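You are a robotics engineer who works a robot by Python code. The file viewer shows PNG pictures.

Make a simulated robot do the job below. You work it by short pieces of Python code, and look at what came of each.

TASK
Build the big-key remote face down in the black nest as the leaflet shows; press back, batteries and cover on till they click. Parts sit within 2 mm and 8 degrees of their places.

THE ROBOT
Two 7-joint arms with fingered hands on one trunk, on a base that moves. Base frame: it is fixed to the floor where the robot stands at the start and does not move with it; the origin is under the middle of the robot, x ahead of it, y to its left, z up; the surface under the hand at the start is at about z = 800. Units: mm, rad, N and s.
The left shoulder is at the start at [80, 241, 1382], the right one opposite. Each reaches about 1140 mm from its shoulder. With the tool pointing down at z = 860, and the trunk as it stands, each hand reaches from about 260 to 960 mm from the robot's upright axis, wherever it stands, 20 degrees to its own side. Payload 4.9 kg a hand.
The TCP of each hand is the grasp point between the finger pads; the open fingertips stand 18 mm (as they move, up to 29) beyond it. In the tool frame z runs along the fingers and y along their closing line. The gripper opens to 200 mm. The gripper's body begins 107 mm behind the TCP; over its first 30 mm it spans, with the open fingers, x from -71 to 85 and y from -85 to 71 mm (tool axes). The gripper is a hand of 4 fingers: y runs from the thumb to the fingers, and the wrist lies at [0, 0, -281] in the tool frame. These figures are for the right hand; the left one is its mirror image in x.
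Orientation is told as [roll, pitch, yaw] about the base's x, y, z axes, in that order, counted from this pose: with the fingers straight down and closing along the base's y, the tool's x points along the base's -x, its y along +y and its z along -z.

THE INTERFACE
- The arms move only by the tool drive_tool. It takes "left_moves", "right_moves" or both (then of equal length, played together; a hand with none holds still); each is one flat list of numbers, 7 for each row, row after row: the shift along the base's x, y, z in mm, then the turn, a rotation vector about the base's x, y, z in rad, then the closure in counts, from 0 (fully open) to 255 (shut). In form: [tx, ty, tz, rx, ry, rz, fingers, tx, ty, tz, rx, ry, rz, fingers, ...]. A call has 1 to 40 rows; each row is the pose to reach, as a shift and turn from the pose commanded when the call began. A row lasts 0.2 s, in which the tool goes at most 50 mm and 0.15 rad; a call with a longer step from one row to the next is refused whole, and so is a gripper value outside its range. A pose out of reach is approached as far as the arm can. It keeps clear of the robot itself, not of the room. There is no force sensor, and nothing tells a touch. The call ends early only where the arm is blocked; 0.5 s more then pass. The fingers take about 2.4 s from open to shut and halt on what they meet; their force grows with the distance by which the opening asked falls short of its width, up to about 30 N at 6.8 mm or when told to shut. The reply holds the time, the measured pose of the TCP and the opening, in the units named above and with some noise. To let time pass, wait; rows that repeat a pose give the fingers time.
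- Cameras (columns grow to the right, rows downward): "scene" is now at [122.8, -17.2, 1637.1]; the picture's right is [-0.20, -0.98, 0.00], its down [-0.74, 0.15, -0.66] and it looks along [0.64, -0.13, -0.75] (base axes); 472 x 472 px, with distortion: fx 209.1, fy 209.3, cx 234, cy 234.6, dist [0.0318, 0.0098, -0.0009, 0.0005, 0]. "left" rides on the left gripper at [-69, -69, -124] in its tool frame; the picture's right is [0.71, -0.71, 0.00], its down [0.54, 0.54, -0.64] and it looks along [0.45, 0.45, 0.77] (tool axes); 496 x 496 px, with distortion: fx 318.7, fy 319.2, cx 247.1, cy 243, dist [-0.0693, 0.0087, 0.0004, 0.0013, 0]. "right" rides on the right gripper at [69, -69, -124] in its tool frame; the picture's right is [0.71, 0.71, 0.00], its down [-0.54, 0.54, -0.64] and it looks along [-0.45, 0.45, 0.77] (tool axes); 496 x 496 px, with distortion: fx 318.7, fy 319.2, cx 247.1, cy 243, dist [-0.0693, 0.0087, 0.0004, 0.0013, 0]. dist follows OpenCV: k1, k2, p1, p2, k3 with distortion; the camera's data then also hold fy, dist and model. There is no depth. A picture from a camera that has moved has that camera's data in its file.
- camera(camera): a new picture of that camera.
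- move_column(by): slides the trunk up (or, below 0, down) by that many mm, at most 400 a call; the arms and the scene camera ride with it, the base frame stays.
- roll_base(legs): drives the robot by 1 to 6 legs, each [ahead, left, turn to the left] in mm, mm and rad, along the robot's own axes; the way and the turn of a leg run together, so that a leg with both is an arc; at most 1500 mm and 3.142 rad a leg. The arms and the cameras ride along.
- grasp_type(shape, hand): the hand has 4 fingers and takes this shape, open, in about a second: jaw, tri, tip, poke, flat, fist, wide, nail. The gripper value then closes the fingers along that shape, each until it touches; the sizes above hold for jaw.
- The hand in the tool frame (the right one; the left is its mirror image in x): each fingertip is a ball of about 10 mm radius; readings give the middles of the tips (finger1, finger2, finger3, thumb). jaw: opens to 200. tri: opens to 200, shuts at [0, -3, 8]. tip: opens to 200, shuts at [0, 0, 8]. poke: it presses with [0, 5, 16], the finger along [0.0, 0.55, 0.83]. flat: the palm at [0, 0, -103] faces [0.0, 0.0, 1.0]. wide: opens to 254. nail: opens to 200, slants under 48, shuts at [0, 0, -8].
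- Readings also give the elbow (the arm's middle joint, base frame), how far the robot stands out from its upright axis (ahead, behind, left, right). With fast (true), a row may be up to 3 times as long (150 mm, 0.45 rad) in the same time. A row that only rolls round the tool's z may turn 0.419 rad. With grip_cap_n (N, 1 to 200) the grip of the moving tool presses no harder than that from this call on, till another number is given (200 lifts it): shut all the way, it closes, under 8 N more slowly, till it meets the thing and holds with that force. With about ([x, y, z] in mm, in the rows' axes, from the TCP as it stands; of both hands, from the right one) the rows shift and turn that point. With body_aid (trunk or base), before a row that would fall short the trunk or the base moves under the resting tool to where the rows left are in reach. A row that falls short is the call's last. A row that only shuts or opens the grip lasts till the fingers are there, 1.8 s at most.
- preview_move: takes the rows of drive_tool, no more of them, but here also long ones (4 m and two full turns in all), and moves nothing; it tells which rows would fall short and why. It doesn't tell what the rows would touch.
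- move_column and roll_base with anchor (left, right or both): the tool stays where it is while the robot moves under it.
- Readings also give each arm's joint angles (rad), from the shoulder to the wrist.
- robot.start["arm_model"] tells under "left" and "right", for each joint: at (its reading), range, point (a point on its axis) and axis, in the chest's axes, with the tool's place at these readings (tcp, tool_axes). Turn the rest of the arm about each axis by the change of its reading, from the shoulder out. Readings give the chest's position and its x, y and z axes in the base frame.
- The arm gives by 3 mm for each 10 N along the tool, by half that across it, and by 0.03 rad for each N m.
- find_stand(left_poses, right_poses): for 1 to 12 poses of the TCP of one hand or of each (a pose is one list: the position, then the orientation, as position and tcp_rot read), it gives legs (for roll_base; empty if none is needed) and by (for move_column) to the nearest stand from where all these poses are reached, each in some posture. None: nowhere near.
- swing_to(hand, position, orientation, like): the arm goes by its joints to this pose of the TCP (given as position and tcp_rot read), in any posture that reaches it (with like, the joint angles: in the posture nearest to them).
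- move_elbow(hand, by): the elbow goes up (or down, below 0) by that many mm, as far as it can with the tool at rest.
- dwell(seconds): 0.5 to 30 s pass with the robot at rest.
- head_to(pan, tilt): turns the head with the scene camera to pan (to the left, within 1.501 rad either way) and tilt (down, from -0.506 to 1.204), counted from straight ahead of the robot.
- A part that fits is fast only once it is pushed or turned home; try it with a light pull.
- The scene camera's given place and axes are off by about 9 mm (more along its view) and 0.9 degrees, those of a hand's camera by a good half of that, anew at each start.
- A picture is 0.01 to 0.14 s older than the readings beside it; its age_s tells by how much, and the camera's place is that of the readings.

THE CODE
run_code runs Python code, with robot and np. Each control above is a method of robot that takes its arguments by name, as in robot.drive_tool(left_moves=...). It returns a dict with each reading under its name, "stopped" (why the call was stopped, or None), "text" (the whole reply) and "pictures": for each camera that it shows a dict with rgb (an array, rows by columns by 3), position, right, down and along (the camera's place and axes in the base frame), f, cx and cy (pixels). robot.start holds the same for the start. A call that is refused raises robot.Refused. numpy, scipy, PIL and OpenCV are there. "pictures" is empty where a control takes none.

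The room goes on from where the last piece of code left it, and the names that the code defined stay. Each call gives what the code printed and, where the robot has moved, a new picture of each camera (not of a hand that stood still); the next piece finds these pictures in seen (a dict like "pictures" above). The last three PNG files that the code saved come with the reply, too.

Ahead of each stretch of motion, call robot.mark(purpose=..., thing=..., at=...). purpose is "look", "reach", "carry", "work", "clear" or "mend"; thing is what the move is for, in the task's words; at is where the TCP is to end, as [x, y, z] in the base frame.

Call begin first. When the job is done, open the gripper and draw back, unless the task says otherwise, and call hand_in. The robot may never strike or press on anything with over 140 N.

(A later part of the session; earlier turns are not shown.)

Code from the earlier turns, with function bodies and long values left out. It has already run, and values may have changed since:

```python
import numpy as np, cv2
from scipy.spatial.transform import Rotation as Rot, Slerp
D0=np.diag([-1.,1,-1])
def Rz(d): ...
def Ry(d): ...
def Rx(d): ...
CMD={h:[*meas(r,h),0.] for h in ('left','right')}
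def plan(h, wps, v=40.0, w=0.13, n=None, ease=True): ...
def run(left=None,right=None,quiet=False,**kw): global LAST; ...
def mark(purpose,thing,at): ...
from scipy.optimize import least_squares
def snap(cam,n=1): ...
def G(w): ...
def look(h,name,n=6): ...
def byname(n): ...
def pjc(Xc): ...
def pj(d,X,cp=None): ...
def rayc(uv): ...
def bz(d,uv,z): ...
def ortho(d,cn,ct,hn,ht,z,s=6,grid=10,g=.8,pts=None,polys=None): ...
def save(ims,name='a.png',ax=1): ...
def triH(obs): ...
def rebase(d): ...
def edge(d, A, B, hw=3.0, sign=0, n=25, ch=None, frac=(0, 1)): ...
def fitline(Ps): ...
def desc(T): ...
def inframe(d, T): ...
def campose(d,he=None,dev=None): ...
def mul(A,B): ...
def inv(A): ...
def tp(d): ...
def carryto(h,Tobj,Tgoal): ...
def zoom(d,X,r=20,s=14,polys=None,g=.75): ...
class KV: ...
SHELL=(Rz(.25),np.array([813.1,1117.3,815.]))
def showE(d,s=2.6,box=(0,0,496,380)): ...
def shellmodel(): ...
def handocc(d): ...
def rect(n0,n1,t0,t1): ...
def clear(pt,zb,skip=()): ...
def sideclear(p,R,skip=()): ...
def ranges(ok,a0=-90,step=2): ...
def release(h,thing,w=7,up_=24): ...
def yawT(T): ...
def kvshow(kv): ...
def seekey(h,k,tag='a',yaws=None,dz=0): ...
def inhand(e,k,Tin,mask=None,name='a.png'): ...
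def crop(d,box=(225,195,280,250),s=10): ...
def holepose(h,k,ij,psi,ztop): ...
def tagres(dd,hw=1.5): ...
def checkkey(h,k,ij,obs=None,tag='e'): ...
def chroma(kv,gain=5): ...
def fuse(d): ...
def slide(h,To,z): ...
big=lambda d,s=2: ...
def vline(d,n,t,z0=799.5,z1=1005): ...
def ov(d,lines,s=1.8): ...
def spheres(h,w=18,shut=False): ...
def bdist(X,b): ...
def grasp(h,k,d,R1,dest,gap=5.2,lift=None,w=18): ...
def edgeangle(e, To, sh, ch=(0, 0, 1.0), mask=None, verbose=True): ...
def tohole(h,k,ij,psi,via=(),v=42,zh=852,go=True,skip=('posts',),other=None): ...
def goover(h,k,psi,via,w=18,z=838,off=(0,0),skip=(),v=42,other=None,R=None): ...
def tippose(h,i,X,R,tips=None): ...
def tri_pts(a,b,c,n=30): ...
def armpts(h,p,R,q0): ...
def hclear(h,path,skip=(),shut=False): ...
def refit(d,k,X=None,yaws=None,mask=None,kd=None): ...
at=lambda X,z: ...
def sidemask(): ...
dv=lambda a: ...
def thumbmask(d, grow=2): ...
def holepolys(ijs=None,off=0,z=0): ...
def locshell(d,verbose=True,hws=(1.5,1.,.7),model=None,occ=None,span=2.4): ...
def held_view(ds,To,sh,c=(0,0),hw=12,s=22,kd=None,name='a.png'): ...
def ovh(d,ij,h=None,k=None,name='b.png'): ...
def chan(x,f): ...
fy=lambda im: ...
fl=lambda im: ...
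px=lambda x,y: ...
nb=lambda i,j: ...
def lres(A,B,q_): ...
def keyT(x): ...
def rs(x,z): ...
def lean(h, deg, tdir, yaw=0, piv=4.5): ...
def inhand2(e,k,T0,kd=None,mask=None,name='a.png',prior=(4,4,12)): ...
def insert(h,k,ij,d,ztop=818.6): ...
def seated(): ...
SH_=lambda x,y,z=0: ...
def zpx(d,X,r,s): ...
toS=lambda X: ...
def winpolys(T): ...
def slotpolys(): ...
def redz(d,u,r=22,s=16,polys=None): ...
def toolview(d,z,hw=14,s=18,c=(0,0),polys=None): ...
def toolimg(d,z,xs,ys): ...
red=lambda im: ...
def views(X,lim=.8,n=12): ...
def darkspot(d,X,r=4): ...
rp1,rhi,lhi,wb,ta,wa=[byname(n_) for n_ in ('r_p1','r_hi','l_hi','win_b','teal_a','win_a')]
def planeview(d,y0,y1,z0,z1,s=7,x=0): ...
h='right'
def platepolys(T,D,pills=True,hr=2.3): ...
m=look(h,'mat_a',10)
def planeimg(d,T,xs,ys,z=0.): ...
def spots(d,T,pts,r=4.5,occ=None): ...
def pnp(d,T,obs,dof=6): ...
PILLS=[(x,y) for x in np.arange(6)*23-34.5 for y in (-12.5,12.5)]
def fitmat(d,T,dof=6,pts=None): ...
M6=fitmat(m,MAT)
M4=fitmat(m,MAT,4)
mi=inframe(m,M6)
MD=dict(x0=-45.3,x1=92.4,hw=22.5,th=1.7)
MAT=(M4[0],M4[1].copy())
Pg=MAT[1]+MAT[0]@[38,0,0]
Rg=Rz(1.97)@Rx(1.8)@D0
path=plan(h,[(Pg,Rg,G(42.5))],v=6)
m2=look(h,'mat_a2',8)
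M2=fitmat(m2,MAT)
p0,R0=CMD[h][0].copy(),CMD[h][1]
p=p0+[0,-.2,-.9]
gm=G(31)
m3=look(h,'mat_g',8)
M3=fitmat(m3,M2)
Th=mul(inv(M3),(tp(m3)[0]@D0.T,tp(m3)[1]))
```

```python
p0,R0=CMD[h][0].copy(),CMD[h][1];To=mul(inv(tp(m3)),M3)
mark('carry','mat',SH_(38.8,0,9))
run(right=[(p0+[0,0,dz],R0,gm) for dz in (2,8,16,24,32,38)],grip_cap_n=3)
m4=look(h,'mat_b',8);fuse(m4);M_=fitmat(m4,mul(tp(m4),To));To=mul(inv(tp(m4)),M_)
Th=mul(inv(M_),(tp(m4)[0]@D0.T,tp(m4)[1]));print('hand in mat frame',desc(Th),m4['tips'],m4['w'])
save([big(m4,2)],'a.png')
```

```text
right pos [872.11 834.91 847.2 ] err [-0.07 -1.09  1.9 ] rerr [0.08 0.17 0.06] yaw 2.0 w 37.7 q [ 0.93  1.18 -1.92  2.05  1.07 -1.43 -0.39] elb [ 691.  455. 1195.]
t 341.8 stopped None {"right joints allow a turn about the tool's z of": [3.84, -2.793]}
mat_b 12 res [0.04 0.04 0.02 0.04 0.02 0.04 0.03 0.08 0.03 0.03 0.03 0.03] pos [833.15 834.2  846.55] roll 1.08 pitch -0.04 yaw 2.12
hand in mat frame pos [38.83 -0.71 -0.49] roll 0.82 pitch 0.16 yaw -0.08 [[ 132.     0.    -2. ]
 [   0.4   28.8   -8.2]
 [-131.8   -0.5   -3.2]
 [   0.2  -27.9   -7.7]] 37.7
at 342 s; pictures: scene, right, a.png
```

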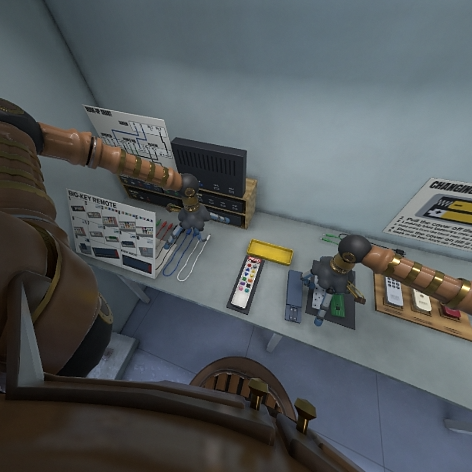

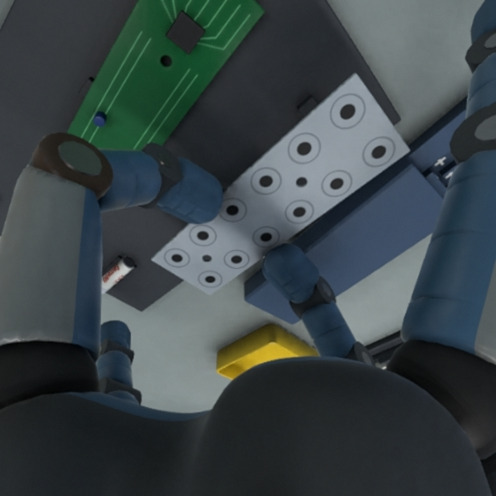

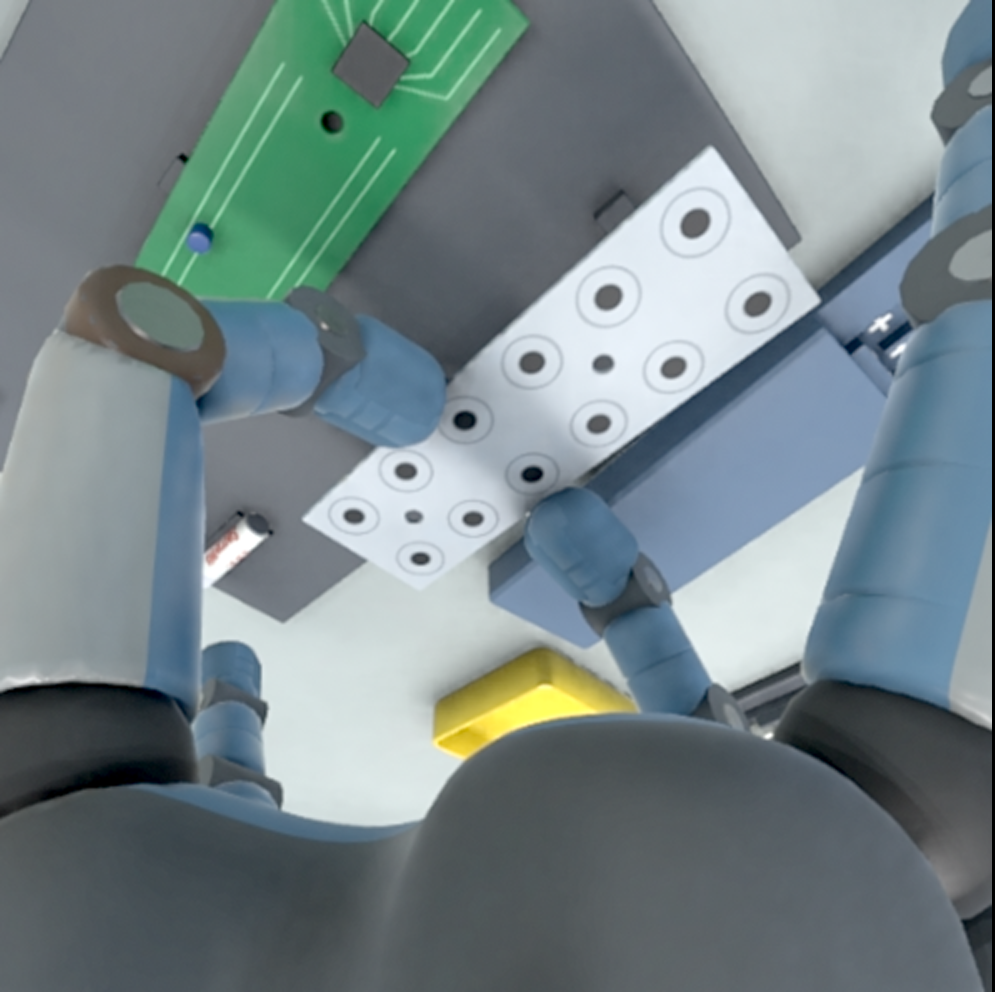

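```python
def plateocc(d,T,D,m=1.5,top=0):
    o=handocc(d);P=np.array([[x,y,z] for x in (D['x0']-m,D['x1']+m) for y in (-D['hw']-m,D['hw']+m) for z in (top,-D['th'])])
    # sample edges, for the lens bends them
    Q=np.vstack([np.linspace(P[i],P[j],12) for i in range(8) for j in range(i)])@T[0].T+T[1]
    c,Rr=campose(d);Xc=(Q-c)@Rr;Xc=Xc[(Xc[:,2]>20)&(np.abs(Xc[:,:2]/Xc[:,2:]).max(1)<1.4)]
    cv2.fillConvexPoly(o,cv2.convexHull(np.round(pjc(Xc)).astype(np.int32)),1);return o
rebase(m4)
Tg=(SHELL[0],SH_(0,0,23));p,R=carryto(h,M_,Tg);print(p)
path=plan(h,[([866,900,853],None,gm),(p+[0,-25,12],R,gm),(p,R,gm)],v=36)
print(len(path),hclear(h,path))
run(right=path,grip_cap_n=3)
def matlook(name,D=None,fit=None):
    global To
    d=look(h,name,10);fuse(d);fit=fit or fitmat;D=D or MD
    T=fit(d,mul(tp(d),To));To=mul(inv(tp(d)),T)
    locshell(d,occ=plateocc(d,T,D));T=mul(tp(d),To);Ts=mul(inv(SHELL),T)
    print('in shell frame',desc(Ts),'holes',Ts[1].round(2),(Ts[1]+Ts[0]@[69,0,0]).round(2));print('hand in plate',desc(mul(inv(T),(tp(d)[0]@D0.T,tp(d)[1]))),d['w'])
    return d,T
d,T=matlook('mat_c')
an=np.linspace(0,2*np.pi,17)
pins=[np.array([SH_(x+1.7*np.cos(a_),1.7*np.sin(a_),17) for a_ in an]) for x in (0,69)]
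rim=[np.array([SH_(x,y,6.7),SH_(x2,y2,6.7)]) for x,y,x2,y2 in ((-106.5,-29,103.5,-29),(-106.5,29,103.5,29),(-106.5,-29,-106.5,29),(103.5,-29,103.5,29))]
save([ov(d,pins+rim,2)],'a.png')
```

```text
rebase right [871.98 834.95 846.07] shift [-0.19 -1.05  0.77] [0.1  0.13 0.08]
[ 851.93 1116.76  837.51]
10 {'tray': (17.1, 9), 'posts': (12.9, 8)}
right pos [ 852.46 1115.94  837.6 ] err [ 0.53 -0.82  0.09] rerr [-0.25  0.18  0.25] yaw 0.4 w 37.7 q [ 0.26  1.05 -1.7   1.76  1.04 -1.54 -0.04] elb [ 799.  701. 1152.]
t 344.2 stopped None {"right joints allow a turn about the tool's z of": [3.665, -3.142]}
mat_c 12 res [0.03 0.02 0.04 0.04 0.01 0.03 0.16 0.12 0.03 0.01 0.04 0.02] pos [ 814.15 1116.6   837.77] roll -0.20 pitch 0.20 yaw 0.47
mat_c edges 99 good 94 med px 0.19 corr [-1.01  0.77 -0.05 -0.02  0.03  0.12]
in shell frame pos [ 0.04 -0.01 22.74] roll -0.22 pitch 0.22 yaw 0.34 holes [ 0.04 -0.01 22.74] [69.04  0.4  22.47]
hand in plate pos [38.71 -0.63 -0.46] roll 0.82 pitch 0.14 yaw -0.08 37.7
at 344 s; pictures: scene, right, a.png
```

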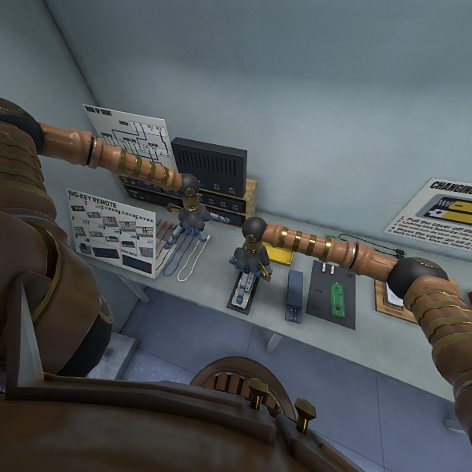

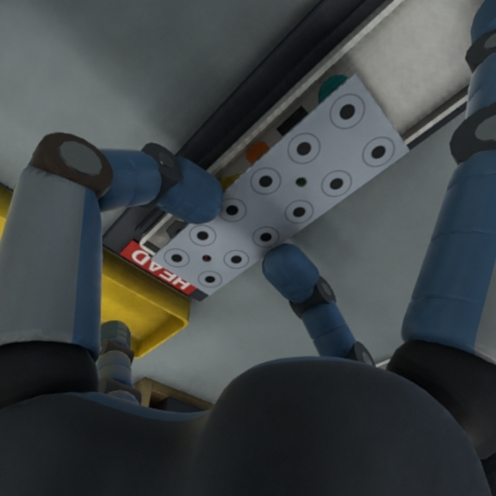

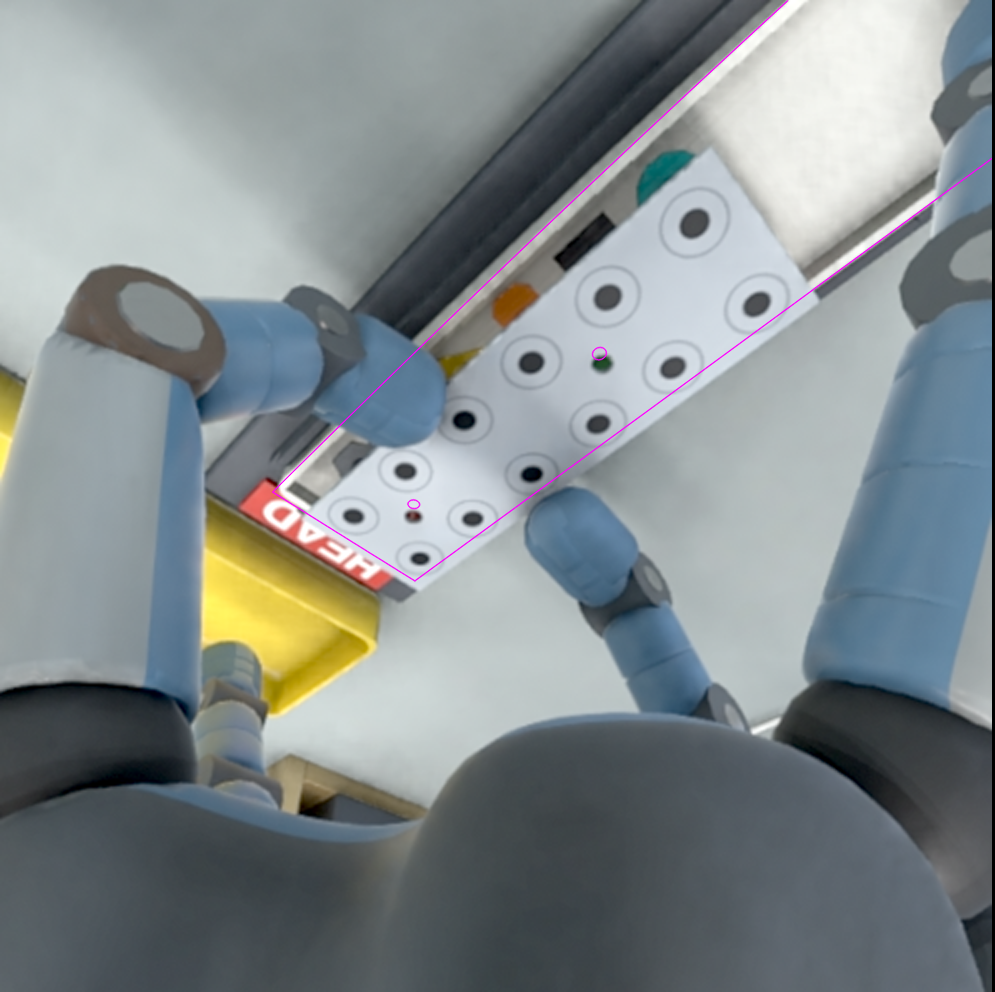

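```python
p0,R0=CMD[h][0].copy(),CMD[h][1];R=Rz(-.15)@R0
run(right=[(p0+[0,-.05,-dz],R,gm) for dz in (1.5,3.5,5.5,7.3,7.3)],grip_cap_n=3)
d,T=matlook('mat_d')
save([zoom(d,SH_(0,0,16),20,14,pins),zoom(d,SH_(69,0,16),20,14,pins)],'a.png')
```

```text
right pos [ 853.41 1115.43  831.2 ] err [ 1.48 -1.28  0.99] rerr [-0.13  0.24 -0.17] yaw -0.2 w 37.7 q [ 0.26  1.04 -1.71  1.75  1.03 -1.53 -0.04] elb [ 797.  702. 1148.]
t 345.3 stopped None {"right joints allow a turn about the tool's z of": [3.665, -3.142]}
mat_d 12 res [0.04 0.01 0.04 0.04 0.02 0.04 0.14 0.14 0.03 0.01 0.04 0.02] pos [ 813.77 1116.7   831.12] roll -0.16 pitch 0.24 yaw -0.04
mat_d edges 100 good 91 med px 0.17 corr [-0.66  0.78 -0.16 -0.03  0.02  0.13]
in shell frame pos [ 0.02  0.1  15.97] roll -0.19 pitch 0.26 yaw -0.16 holes [ 0.02  0.1  15.97] [69.02 -0.09 15.65]
hand in plate pos [38.7  -0.62 -0.45] roll 0.81 pitch 0.14 yaw -0.08 37.7
at 345 s; pictures: scene, right, a.png
```

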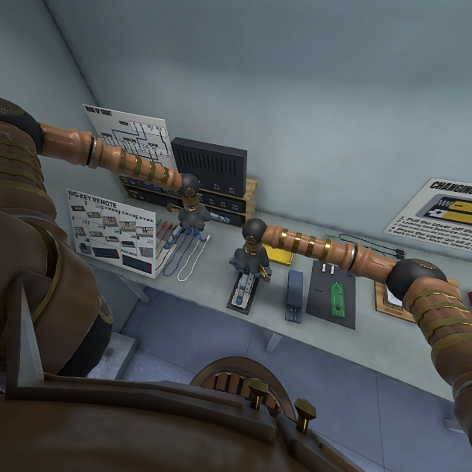

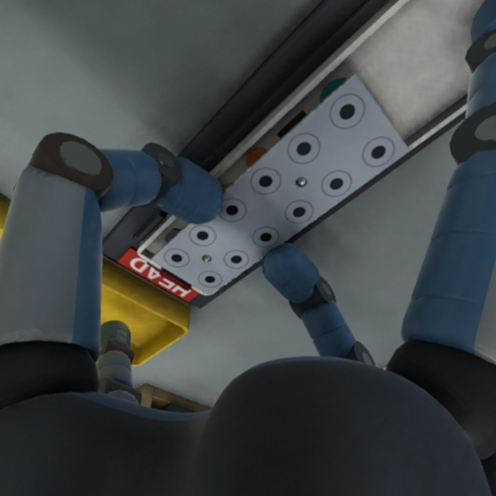

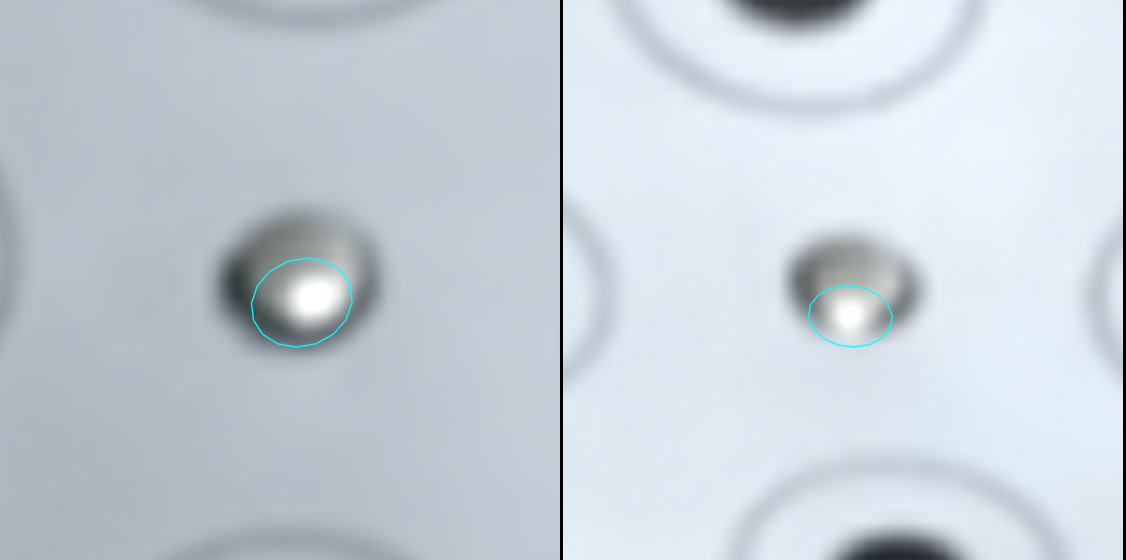

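```python
p0,R0=CMD[h][0].copy(),CMD[h][1]
run(right=[(p0+[0,0,-dz],R0,gm) for dz in (1.5,3.5,5.0,5.7,5.7)],grip_cap_n=3,quiet=True)
d,T=matlook('mat_e')
```

```text
mat_e 12 res [0.03 0.02 0.04 0.02 0.02 0.03 0.2  0.13 0.03 0.01 0.03 0.02] pos [ 812.79 1117.78  825.98] roll -0.09 pitch -0.01 yaw -0.03
mat_e edges 108 good 105 med px 0.15 corr [ 0.22 -0.63  0.17 -0.03  0.05  0.09]
in shell frame pos [-0.09 -0.22 11.2 ] roll -0.13 pitch 0.04 yaw -0.19 holes [-0.09 -0.22 11.2 ] [68.91 -0.45 11.15]
hand in plate pos [38.78 -0.32 -0.81] roll 0.78 pitch 0.33 yaw -0.05 38.0
at 347 s; pictures: scene, right
```

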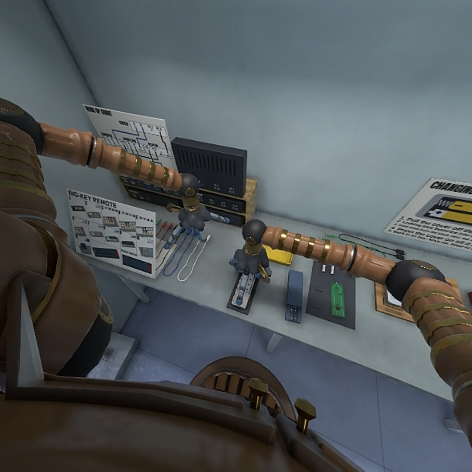

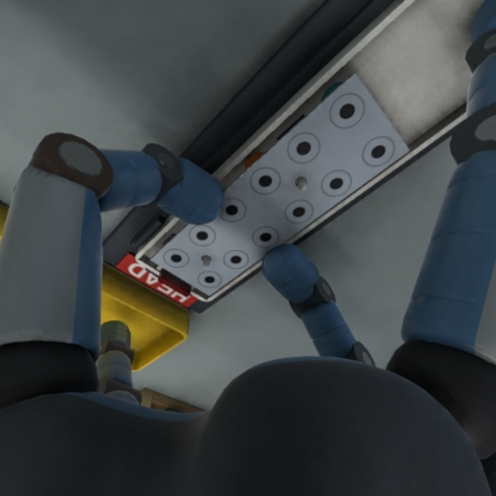

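```python
p0,R0=CMD[h][0].copy(),CMD[h][1];mark('clear','mat',p0+[0,0,26])
run(right=[(p0+[0,0,.2],R0,G(44)),(p0+[0,0,.4],R0,G(45)),(p0+[0,0,3],R0,G(45)),(p0+[0,0,13],R0,G(45)),(p0+[0,0,26],R0,G(45))],grip_cap_n=10,quiet=True)
d=look(h,'mat_f',10);fuse(d);Tm=(SHELL[0],SH_(0,0,11.2));locshell(d,occ=plateocc(d,Tm,MD));T=fitmat(d,Tm);print(desc(mul(inv(SHELL),T)))
save([ortho(inframe(d,SHELL),15,0,100,45,10.8,5.5,10)],'a.png')
save([ortho(x,868,762,90,45,808.7,5.5,10) for x in (m,m4,wb)],'b.png')
```

```text
mat_f edges 135 good 126 med px 0.18 corr [-0.57  0.41 -0.43  0.    0.06  0.13]
mat_f 11 res [0.02 0.06 0.04 0.03 0.08 0.07 0.03 0.17 0.05 0.05 0.02] pos [ 813.25 1116.97  826.12] roll -0.21 pitch 0.11 yaw 0.08
pos [ 0.15 -0.33 11.12] roll -0.21 pitch 0.11 yaw -0.17
at 349 s; pictures: scene, right, a.png, b.png
```

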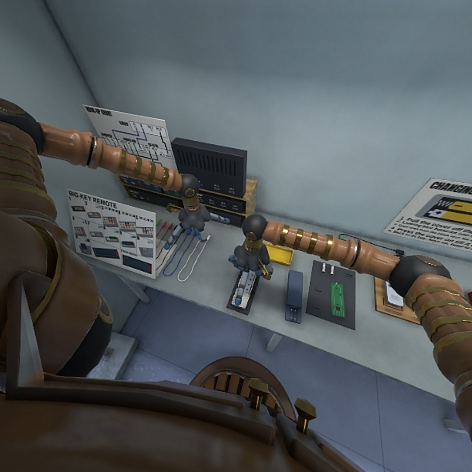

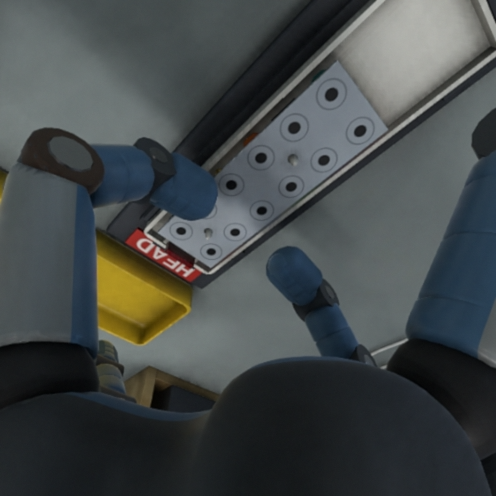

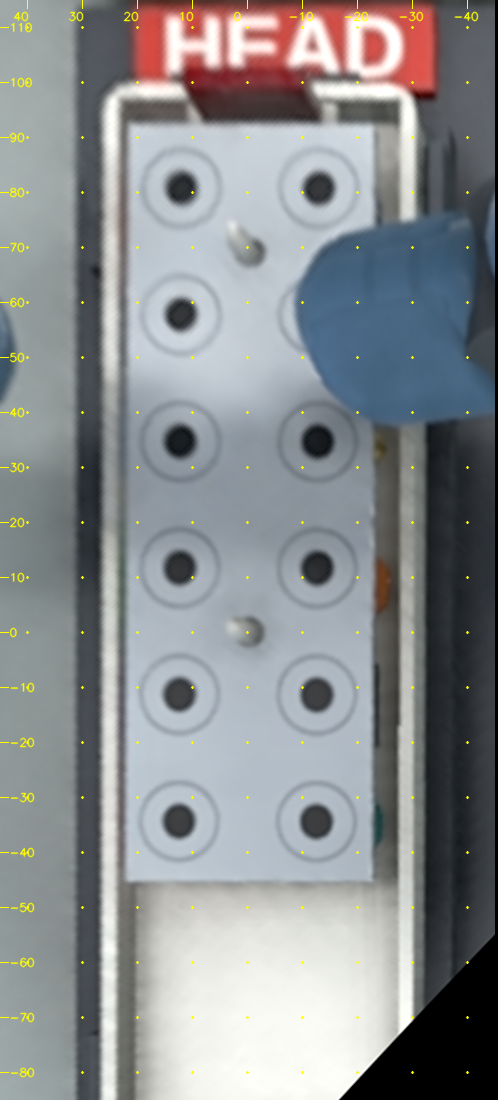

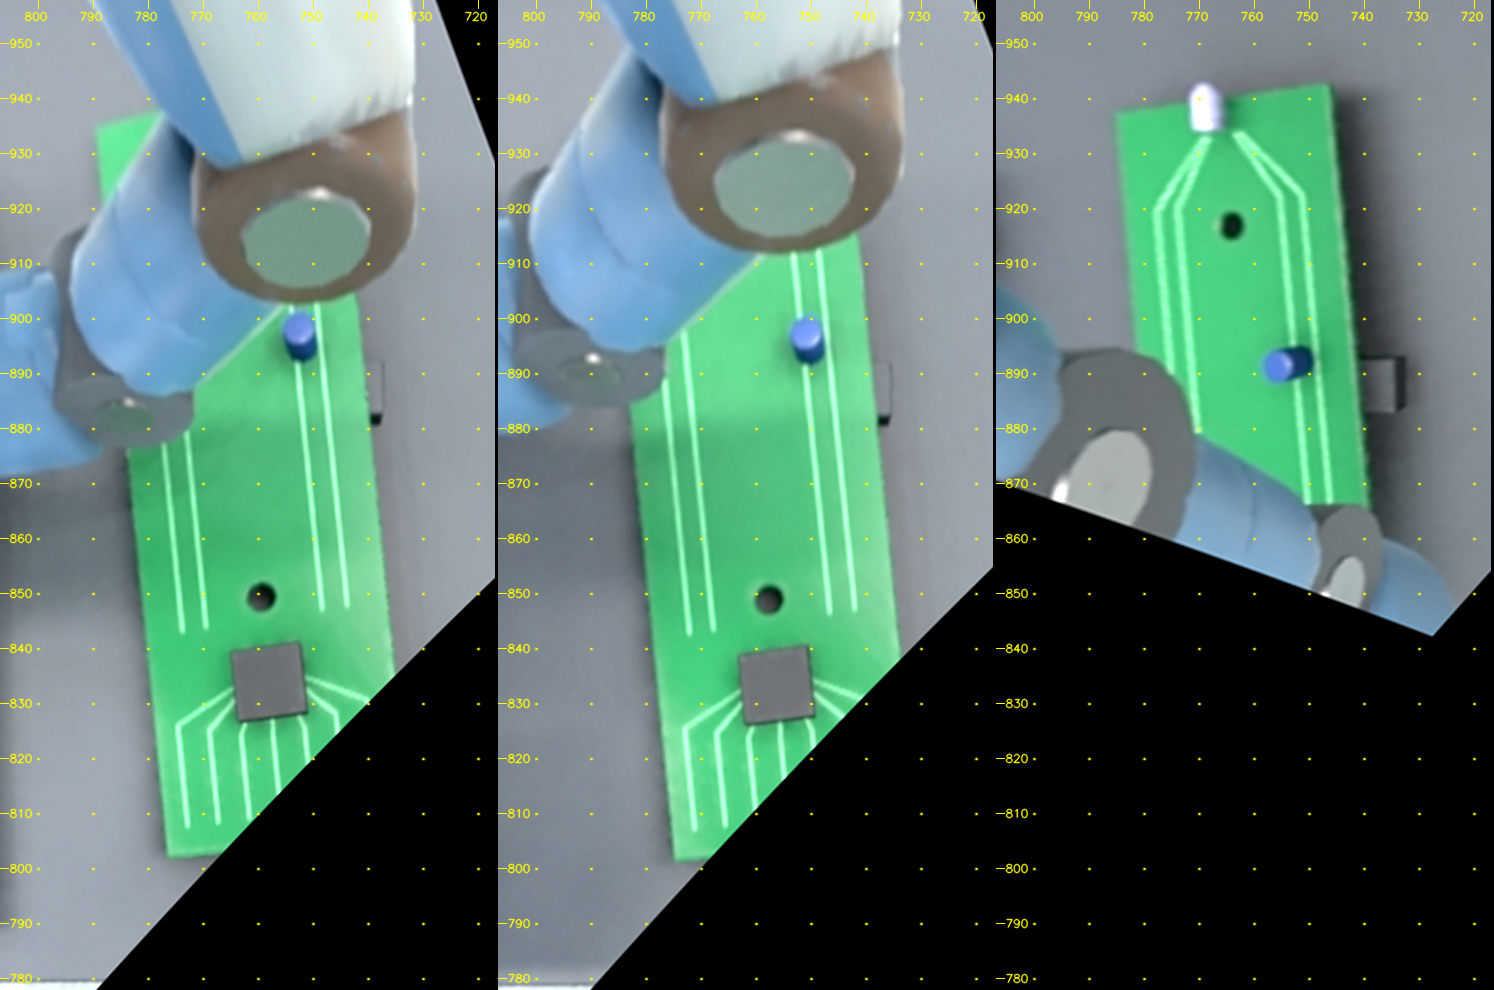

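```python
def vw(d,cn,ct,z,hn=85,ht=40,s=6): return ortho(d,cn,ct,hn,ht,z,s,10)
print('hole mid',triH([(m,darkspot(m,[849.3,759.4,808.7],6)),(m4,darkspot(m4,[849,757.7,808.7],6)),(ta,darkspot(ta,[849.3,761.7,804],5))]))
print('head-left',triH([(m,pj(m,[935,789.2,808.7])),(wb,pj(wb,[937.4,785,808.7])),(rhi,pj(rhi,[938.5,787.2,809]))]))
print('head-right',triH([(wb,pj(wb,[942.5,746.3,808.7])),(rhi,pj(rhi,[942.3,744.7,809])),(lhi,pj(lhi,[943,738.5,809]))]))
save([vw(ta,868,762,807),vw(wa,868,762,807),vw(m3,868,762,807)],'a.png')
sc=snap('scene',8);
save([zoom(byname('r_start'),[866,760,807],45,10)],'b.png')
```

```text
hole mid (array([849.56, 757.76, 808.78]), array([1.04, 0.87, 0.37]))
head-left (array([938.11, 788.96, 804.37]), array([1.13, 0.57, 0.69]))
head-right (array([942.35, 744.15, 812.55]), array([0.24, 0.16, 0.09]))
at 349 s; pictures: a.png, b.png
```

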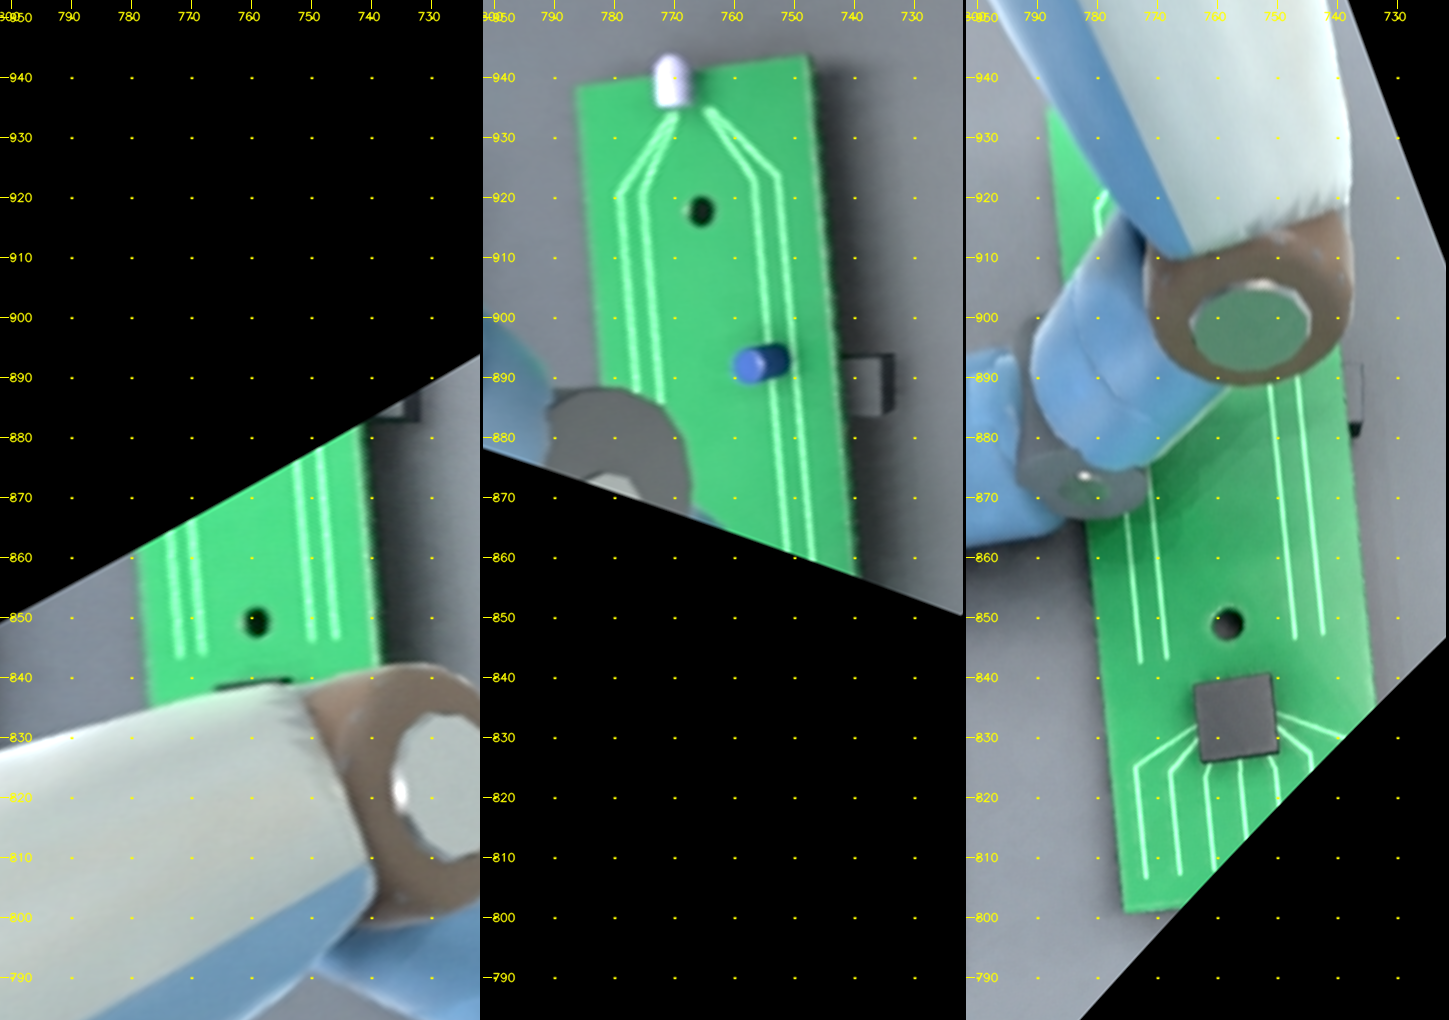

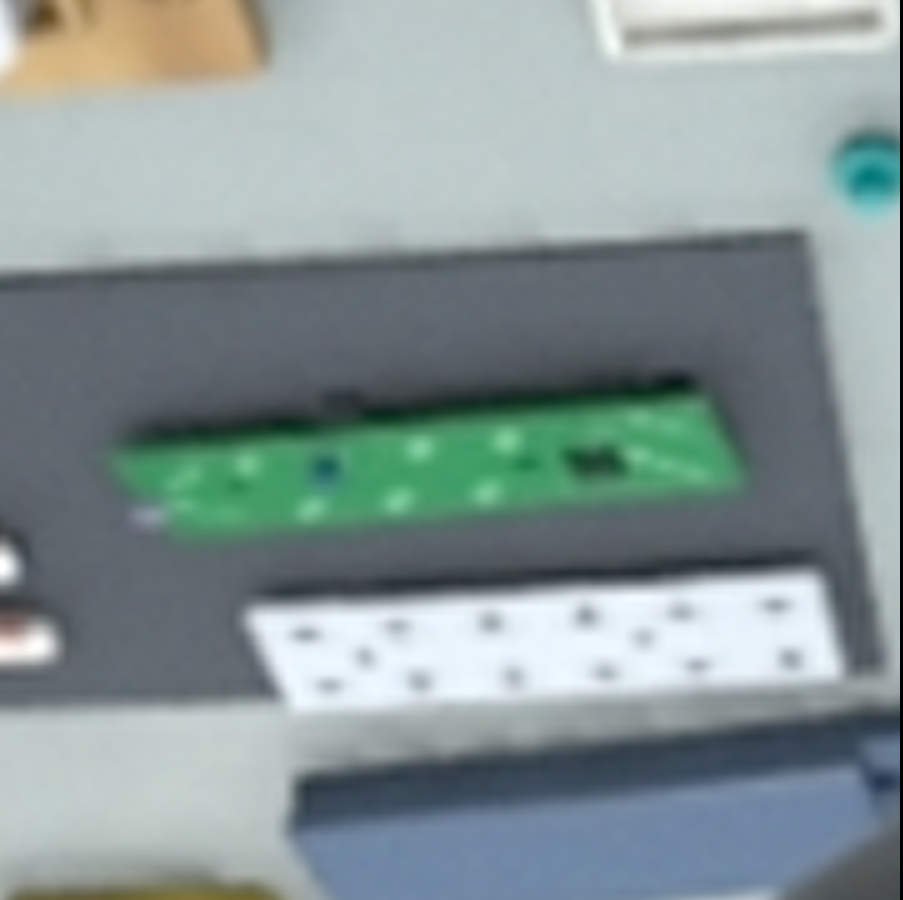

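```python
BRD=(Rz(5.5)@Rx(-10.3),np.array([849.3,758,808.5]));BD=dict(x0=-45.3,x1=92.4,hw=22.5,th=1.6)
Pg=BRD[1]+BRD[0]@[40,0,0];Rg=Rz(4.6)@Rx(-7.5)@D0;print(Pg)
mark('reach','board',Pg)
path=plan(h,[([856,1060,866],None,G(44)),([885,800,858],Rg,G(43)),(Pg+[0,0,23],Rg,G(43))],v=40)
print(len(path),hclear(h,path))
run(right=path,grip_cap_n=10)
k=look(h,'brd_a',10);fuse(k);print(desc(tp(k)),k['w'])
save([ov(k,[np.vstack([p,p[:1]]) for p in platepolys(BRD,BD,False)],2)],'a.png')
save([ortho(inframe(k,BRD),25,0,80,35,0,7,10,polys=platepolys((np.eye(3),np.zeros(3)),BD,False)),ortho(k,910,800,130,60,806,4.3,10)],'b.png')
```

```text
[889.12 761.83 808.5 ]
11 {'tray': (36.2, 0), 'posts': (24.8, 0)}
right pos [890.09 762.74 832.3 ] err [0.97 0.9  0.8 ] rerr [-0.13  0.16 -0.17] yaw 4.5 w 46.2 q [ 0.94  1.24 -1.97  1.99  1.03 -1.48 -0.47] elb [ 696.  447. 1218.]
t 352.0 stopped None {"right joints allow a turn about the tool's z of": [4.014, -2.793]}
pos [889.95 762.69 831.58] roll -172.36 pitch -0.26 yaw -175.66 46.2
at 352 s; pictures: scene, right, a.png, b.png
```

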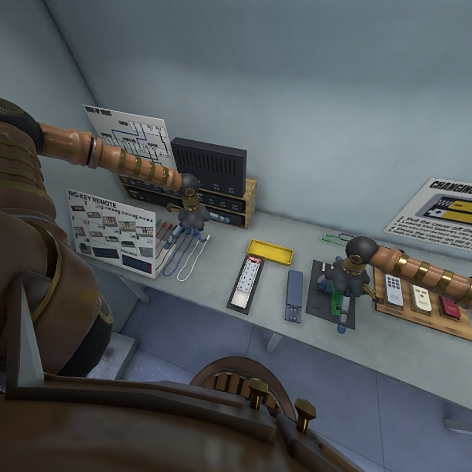

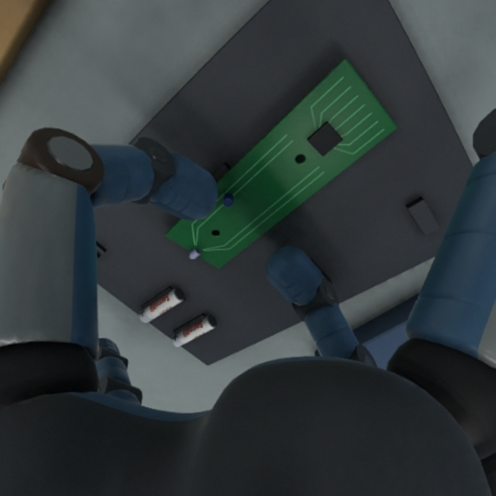

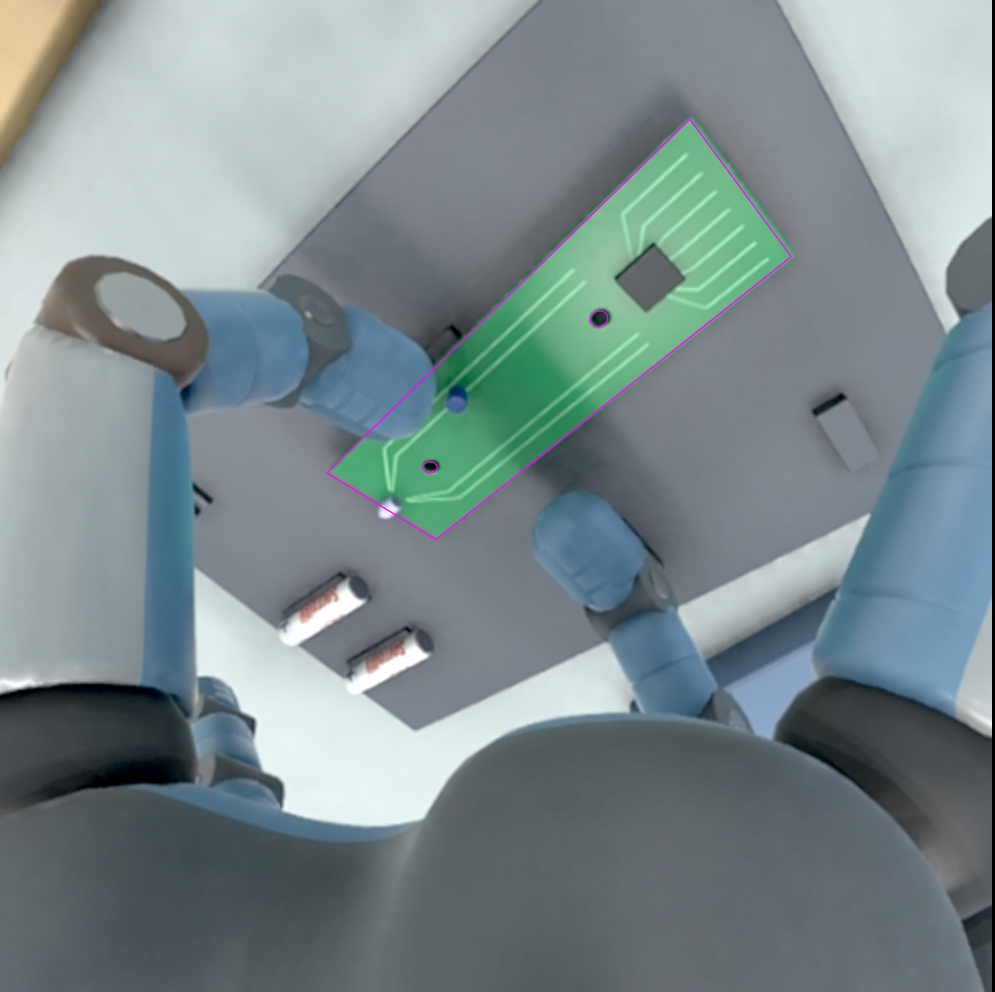

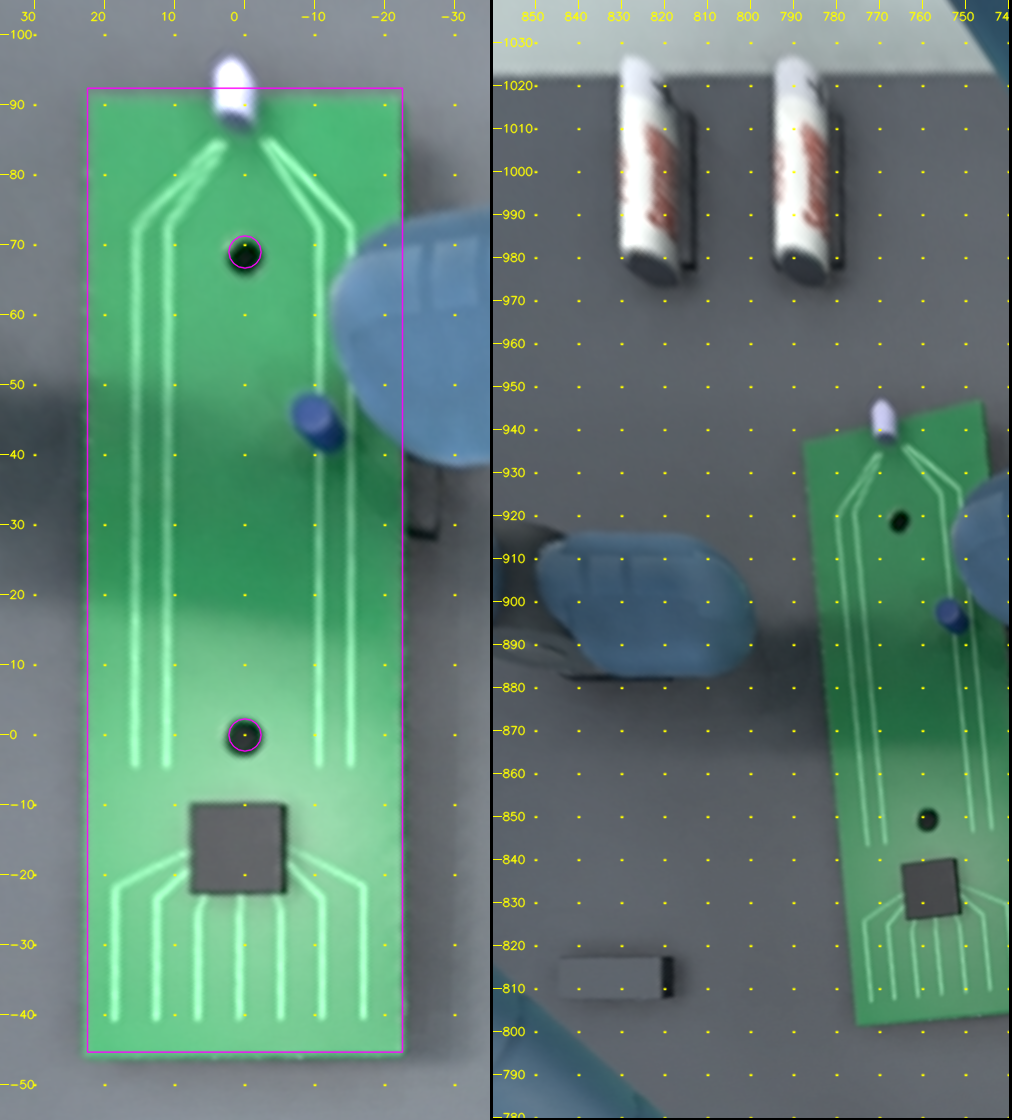

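```python
def edgeobs(d,T,A,B,sgn,ch,hw=1.5,n=16,occ=None):
    di=inframe(d,T);P=edge(di,A,B,hw,sgn,n,ch);U=pj(di,P);ok=(U.min(1)>3)&(U.max(1)<492)
    if occ is not None: ok&=~occ[np.clip(U[:,1],0,495).astype(int),np.clip(U[:,0],0,495).astype(int)].astype(bool)
    return [(np.array(A,float),np.array(B,float),u) for u in U[ok]]
def fitmixed(d,T,eo,po,dof=6,wp=3.):
    c,Rr=campose(d);A=np.array([o[0] for o in eo]);B=np.array([o[1] for o in eo]);V=rayc(np.array([o[2] for o in eo]))@Rr.T;V/=np.linalg.norm(V,axis=1,keepdims=True)
    mk=lambda x:(Rot.from_rotvec(x[3:]*.01*([1,1,1] if dof==6 else [0,0,1])).as_matrix()@T[0],T[1]+x[:3])
    def f(x):
        Tx=mk(x);a_=A@Tx[0].T+Tx[1]-c;b_=B@Tx[0].T+Tx[1]-c;nn=np.cross(a_,b_);nn/=np.linalg.norm(nn,axis=1,keepdims=True);r_=(nn*V).sum(1)*319
        rp=[(pj(d,o[0]@Tx[0].T+Tx[1])-o[1])*wp for o in po]
        return np.r_[r_,np.ravel(rp),x*.01]
    s=least_squares(f,np.zeros(6),loss='soft_l1',f_scale=.15);return mk(s.x),s.fun[:len(eo)]
GCH=(-.5,1,-.5)
def ridge(d,T,y,x0,x1,n=10,occ=None):
    o=np.arange(-1.8,1.81,.1);out=[]
    for x in np.linspace(x0,x1,n):
        im,uv=planeimg(d,T,x+np.linspace(-1,1,5)[None,:],y+o[:,None]);pr=im.mean((1,2));w=np.maximum(pr-(pr.max()+pr.min())/2,0)
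        if uv.min()<2 or uv.max()>493 or (occ is not None and occ[uv[...,1].astype(int),uv[...,0].astype(int)].any()): continue
        out.append((x,y+(w*o).sum()/w.sum()))
    return np.array(out)
ki=inframe(k,BRD);occ=handocc(k)
for A,B,sg in (([-40,22.5,0],[88,22.5,0],-1),([-40,-22.5,0],[20,-22.5,0],1),([-45.3,-20,0],[-45.3,20,0],-1),([92,-20,0],[92,-5,0],1),([92,8,0],[92,20,0],1)):
    print(fitline(edge(ki,A,B,2,sg,ch=GCH)))
for y in (15.5,11,-10.7,-15.2): r_=ridge(k,BRD,y,0,36 if y<0 else 68,occ=occ);print(y,np.polyfit(r_[:,0],r_[:,1],1))
for P,u,dia in spots(k,BRD,[(0,0),(69,0)]): print(P,bz(ki,u,0.),dia)
```

```text
(array([22.89, 22.7 ]), np.float64(-0.25504464478530825), np.float64(0.03429810515410717))
(array([-10.  , -22.77]), np.float64(0.045278568389946754), np.float64(0.03684012891241033))
(array([-46.14,  -0.  ]), np.float64(90.32177439287625), np.float64(0.01311783893330706))
(array([ 91.2, -12.5]), np.float64(89.914194106593), np.float64(0.06209554234180204))
(array([91.29, 12.89]), np.float64(89.3273281720273), np.float64(0.03909161210827005))
15.5 [-0.  15.7]
11 [-0.   11.18]
-10.7 [ -0.   -10.55]
-15.2 [ -0.  -15.1]
[0. 0. 0.] [-0.42  0.11  0.  ] 5.4108434
[69.  0.  0.] [68.14 -0.07  0.  ] 4.7764125
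at 352 s; pictures: none, as the robot has not moved
```

```python
def fitbrd(d,T,dof=6,verbose=True,holes=True):
    occ=handocc(d);x0,x1,hw=-45.3,92.4,22.6
    for it in range(3):
        eo=[]
        for A,B,sg,n in (([-42,hw,0],[88,hw,0],-1,30),([-42,-hw,0],[88,-hw,0],1,30),([x0,-20,0],[x0,20,0],-1,12),([x1,-20,0],[x1,-5,0],1,6),([x1,8,0],[x1,20,0],1,6)):
            eo+=edgeobs(d,T,A,B,sg,GCH,2 if it==0 else 1,n,occ)
        T,e=fitmixed(d,T,eo,[],dof)
    if verbose: print(d['name'],len(eo),'med %.2f'%np.median(np.abs(e)),desc(T),[bz(inframe(d,T),u,0.)[:2] for P,u,dia in spots(d,T,[(0,0),(69,0)])] if holes else '')
    return T
B6=fitbrd(k,BRD)
for x in (m,m3,m4): fitbrd(x,BRD)
print([ (B6[1]+B6[0]@[x,y,0]).round(1) for x in (-45,40,92) for y in (22.5,-22.5)])
```

```text
brd_a 76 med 0.03 pos [848.61 757.68 809.36] roll -9.97 pitch 0.87 yaw 5.65 [array([0.14, 0.1 ]), array([69.  ,  0.07])]
mat_a 32 med 0.04 pos [849.21 759.3  807.66] roll -9.18 pitch 1.08 yaw 5.78 [array([ 0.63, -0.05])]
mat_g 29 med 0.03 pos [848.02 758.23 808.34] roll -10.09 pitch 0.88 yaw 5.72 [array([ 0.52, -0.25])]
mat_b 34 med 0.03 pos [848.56 757.65 808.45] roll -10.31 pitch 1.25 yaw 5.69 [array([ 0.5 , -0.14])]
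[array([801.6, 775.3, 806.1]), array([806.1, 731.2, 813.9]), array([886.2, 783.7, 804.9]), array([890.7, 739.6, 812.6]), array([937.9, 788.8, 804.1]), array([942.4, 744.7, 811.9])]
at 352 s; pictures: none, as the robot has not moved
```

```python
rebase(k)
Pg=B6[1]+B6[0]@[40,0,0];Pg[2]=807.6;Pg[1]+=.3;Rg=Rz(4.8)@Ry(.3)@Rx(-7.2)@D0
path=plan(h,[(Pg+[0,0,12],Rg,G(42)),(Pg,Rg,G(42))],v=6)
run(right=path,grip_cap_n=10)
k2=look(h,'brd_a2',8);fuse(k2);B2=fitbrd(k2,B6)
def handin(T,d): return desc(mul(inv(T),(tp(d)[0]@D0.T,tp(d)[1])))
print('hand in board',handin(B2,k2),k2['tips'],k2['w'])
```

```text
rebase right [889.95 762.69 831.58] shift [0.83 0.86 0.08] [-0.16  0.25 -0.26]
right pos [886.44 762.42 810.3 ] err [-1.97  0.51  2.7 ] rerr [ 0.75 -0.24  0.15] yaw 4.9 w 42.3 q [ 0.95  1.21 -2.    1.97  1.   -1.44 -0.49] elb [ 686.  446. 1205.]
t 353.7 stopped None {"right joints allow a turn about the tool's z of": [4.189, -2.793]}
brd_a2 77 med 0.06 pos [848.53 757.51 810.6 ] roll -9.33 pitch 0.82 yaw 5.70 [array([0.13, 0.12]), array([68.98,  0.04])]
hand in board pos [39.39  0.91  0.12] roll 2.87 pitch -0.77 yaw -0.96 [[ 146.     0.5  -12.9]
 [   0.6   30.5   -8.8]
 [-142.     0.6  -10.7]
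 [  -0.2  -30.6   -8.4]] 42.3
at 354 s; pictures: scene, right
```

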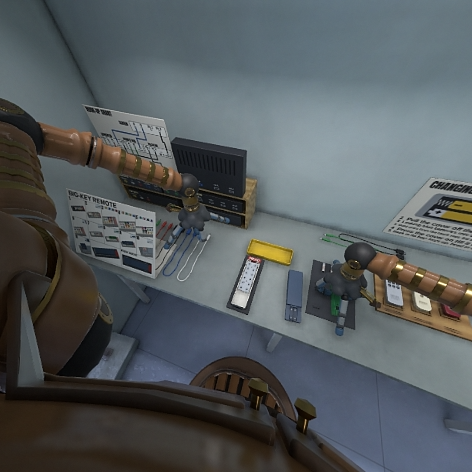

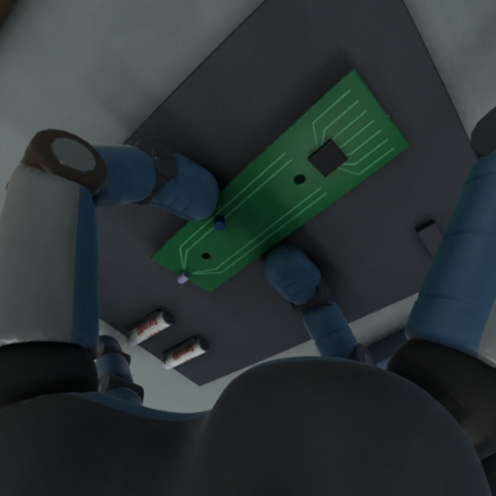

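```python
p0,R0=CMD[h][0].copy(),CMD[h][1];p=p0+[-4.3,-.9,-.8];R=Rz(-.5)@R0
run(right=[(p0+[-2.5,-.5,-.2],R,G(42)),(p,R,G(42)),(p,R,G(42)),(p,R,gm),(p,R,gm),(p,R,gm)],grip_cap_n=2.5)
k3=look(h,'brd_g',8);fuse(k3);B3=fitbrd(k3,B2)
print('hand in board',handin(B3,k3),k3['tips'],k3['w'])
save([big(k3,2)],'a.png')
```

```text
right pos [884.2  761.98 809.5 ] err [0.09 0.97 2.7 ] rerr [ 0.74 -0.13  0.07] yaw 4.4 w 38.9 q [ 0.96  1.21 -2.    1.97  1.   -1.44 -0.48] elb [ 684.  442. 1203.]
t 355.5 stopped None {"right joints allow a turn about the tool's z of": [4.189, -2.793]}
brd_g 76 med 0.05 pos [848.14 758.13 809.16] roll -6.01 pitch 0.42 yaw 6.53 [array([ 0.25, -0.  ]), array([69.06,  0.02])]
hand in board pos [36.56 -0.28 -0.34] roll -0.46 pitch -0.08 yaw -2.23 [[ 136.2   -0.3   -5.4]
 [  -1.2   29.1   -9.9]
 [-136.4    0.4   -5. ]
 [   0.1  -28.6   -8. ]] 38.9
at 356 s; pictures: scene, right, a.png
```

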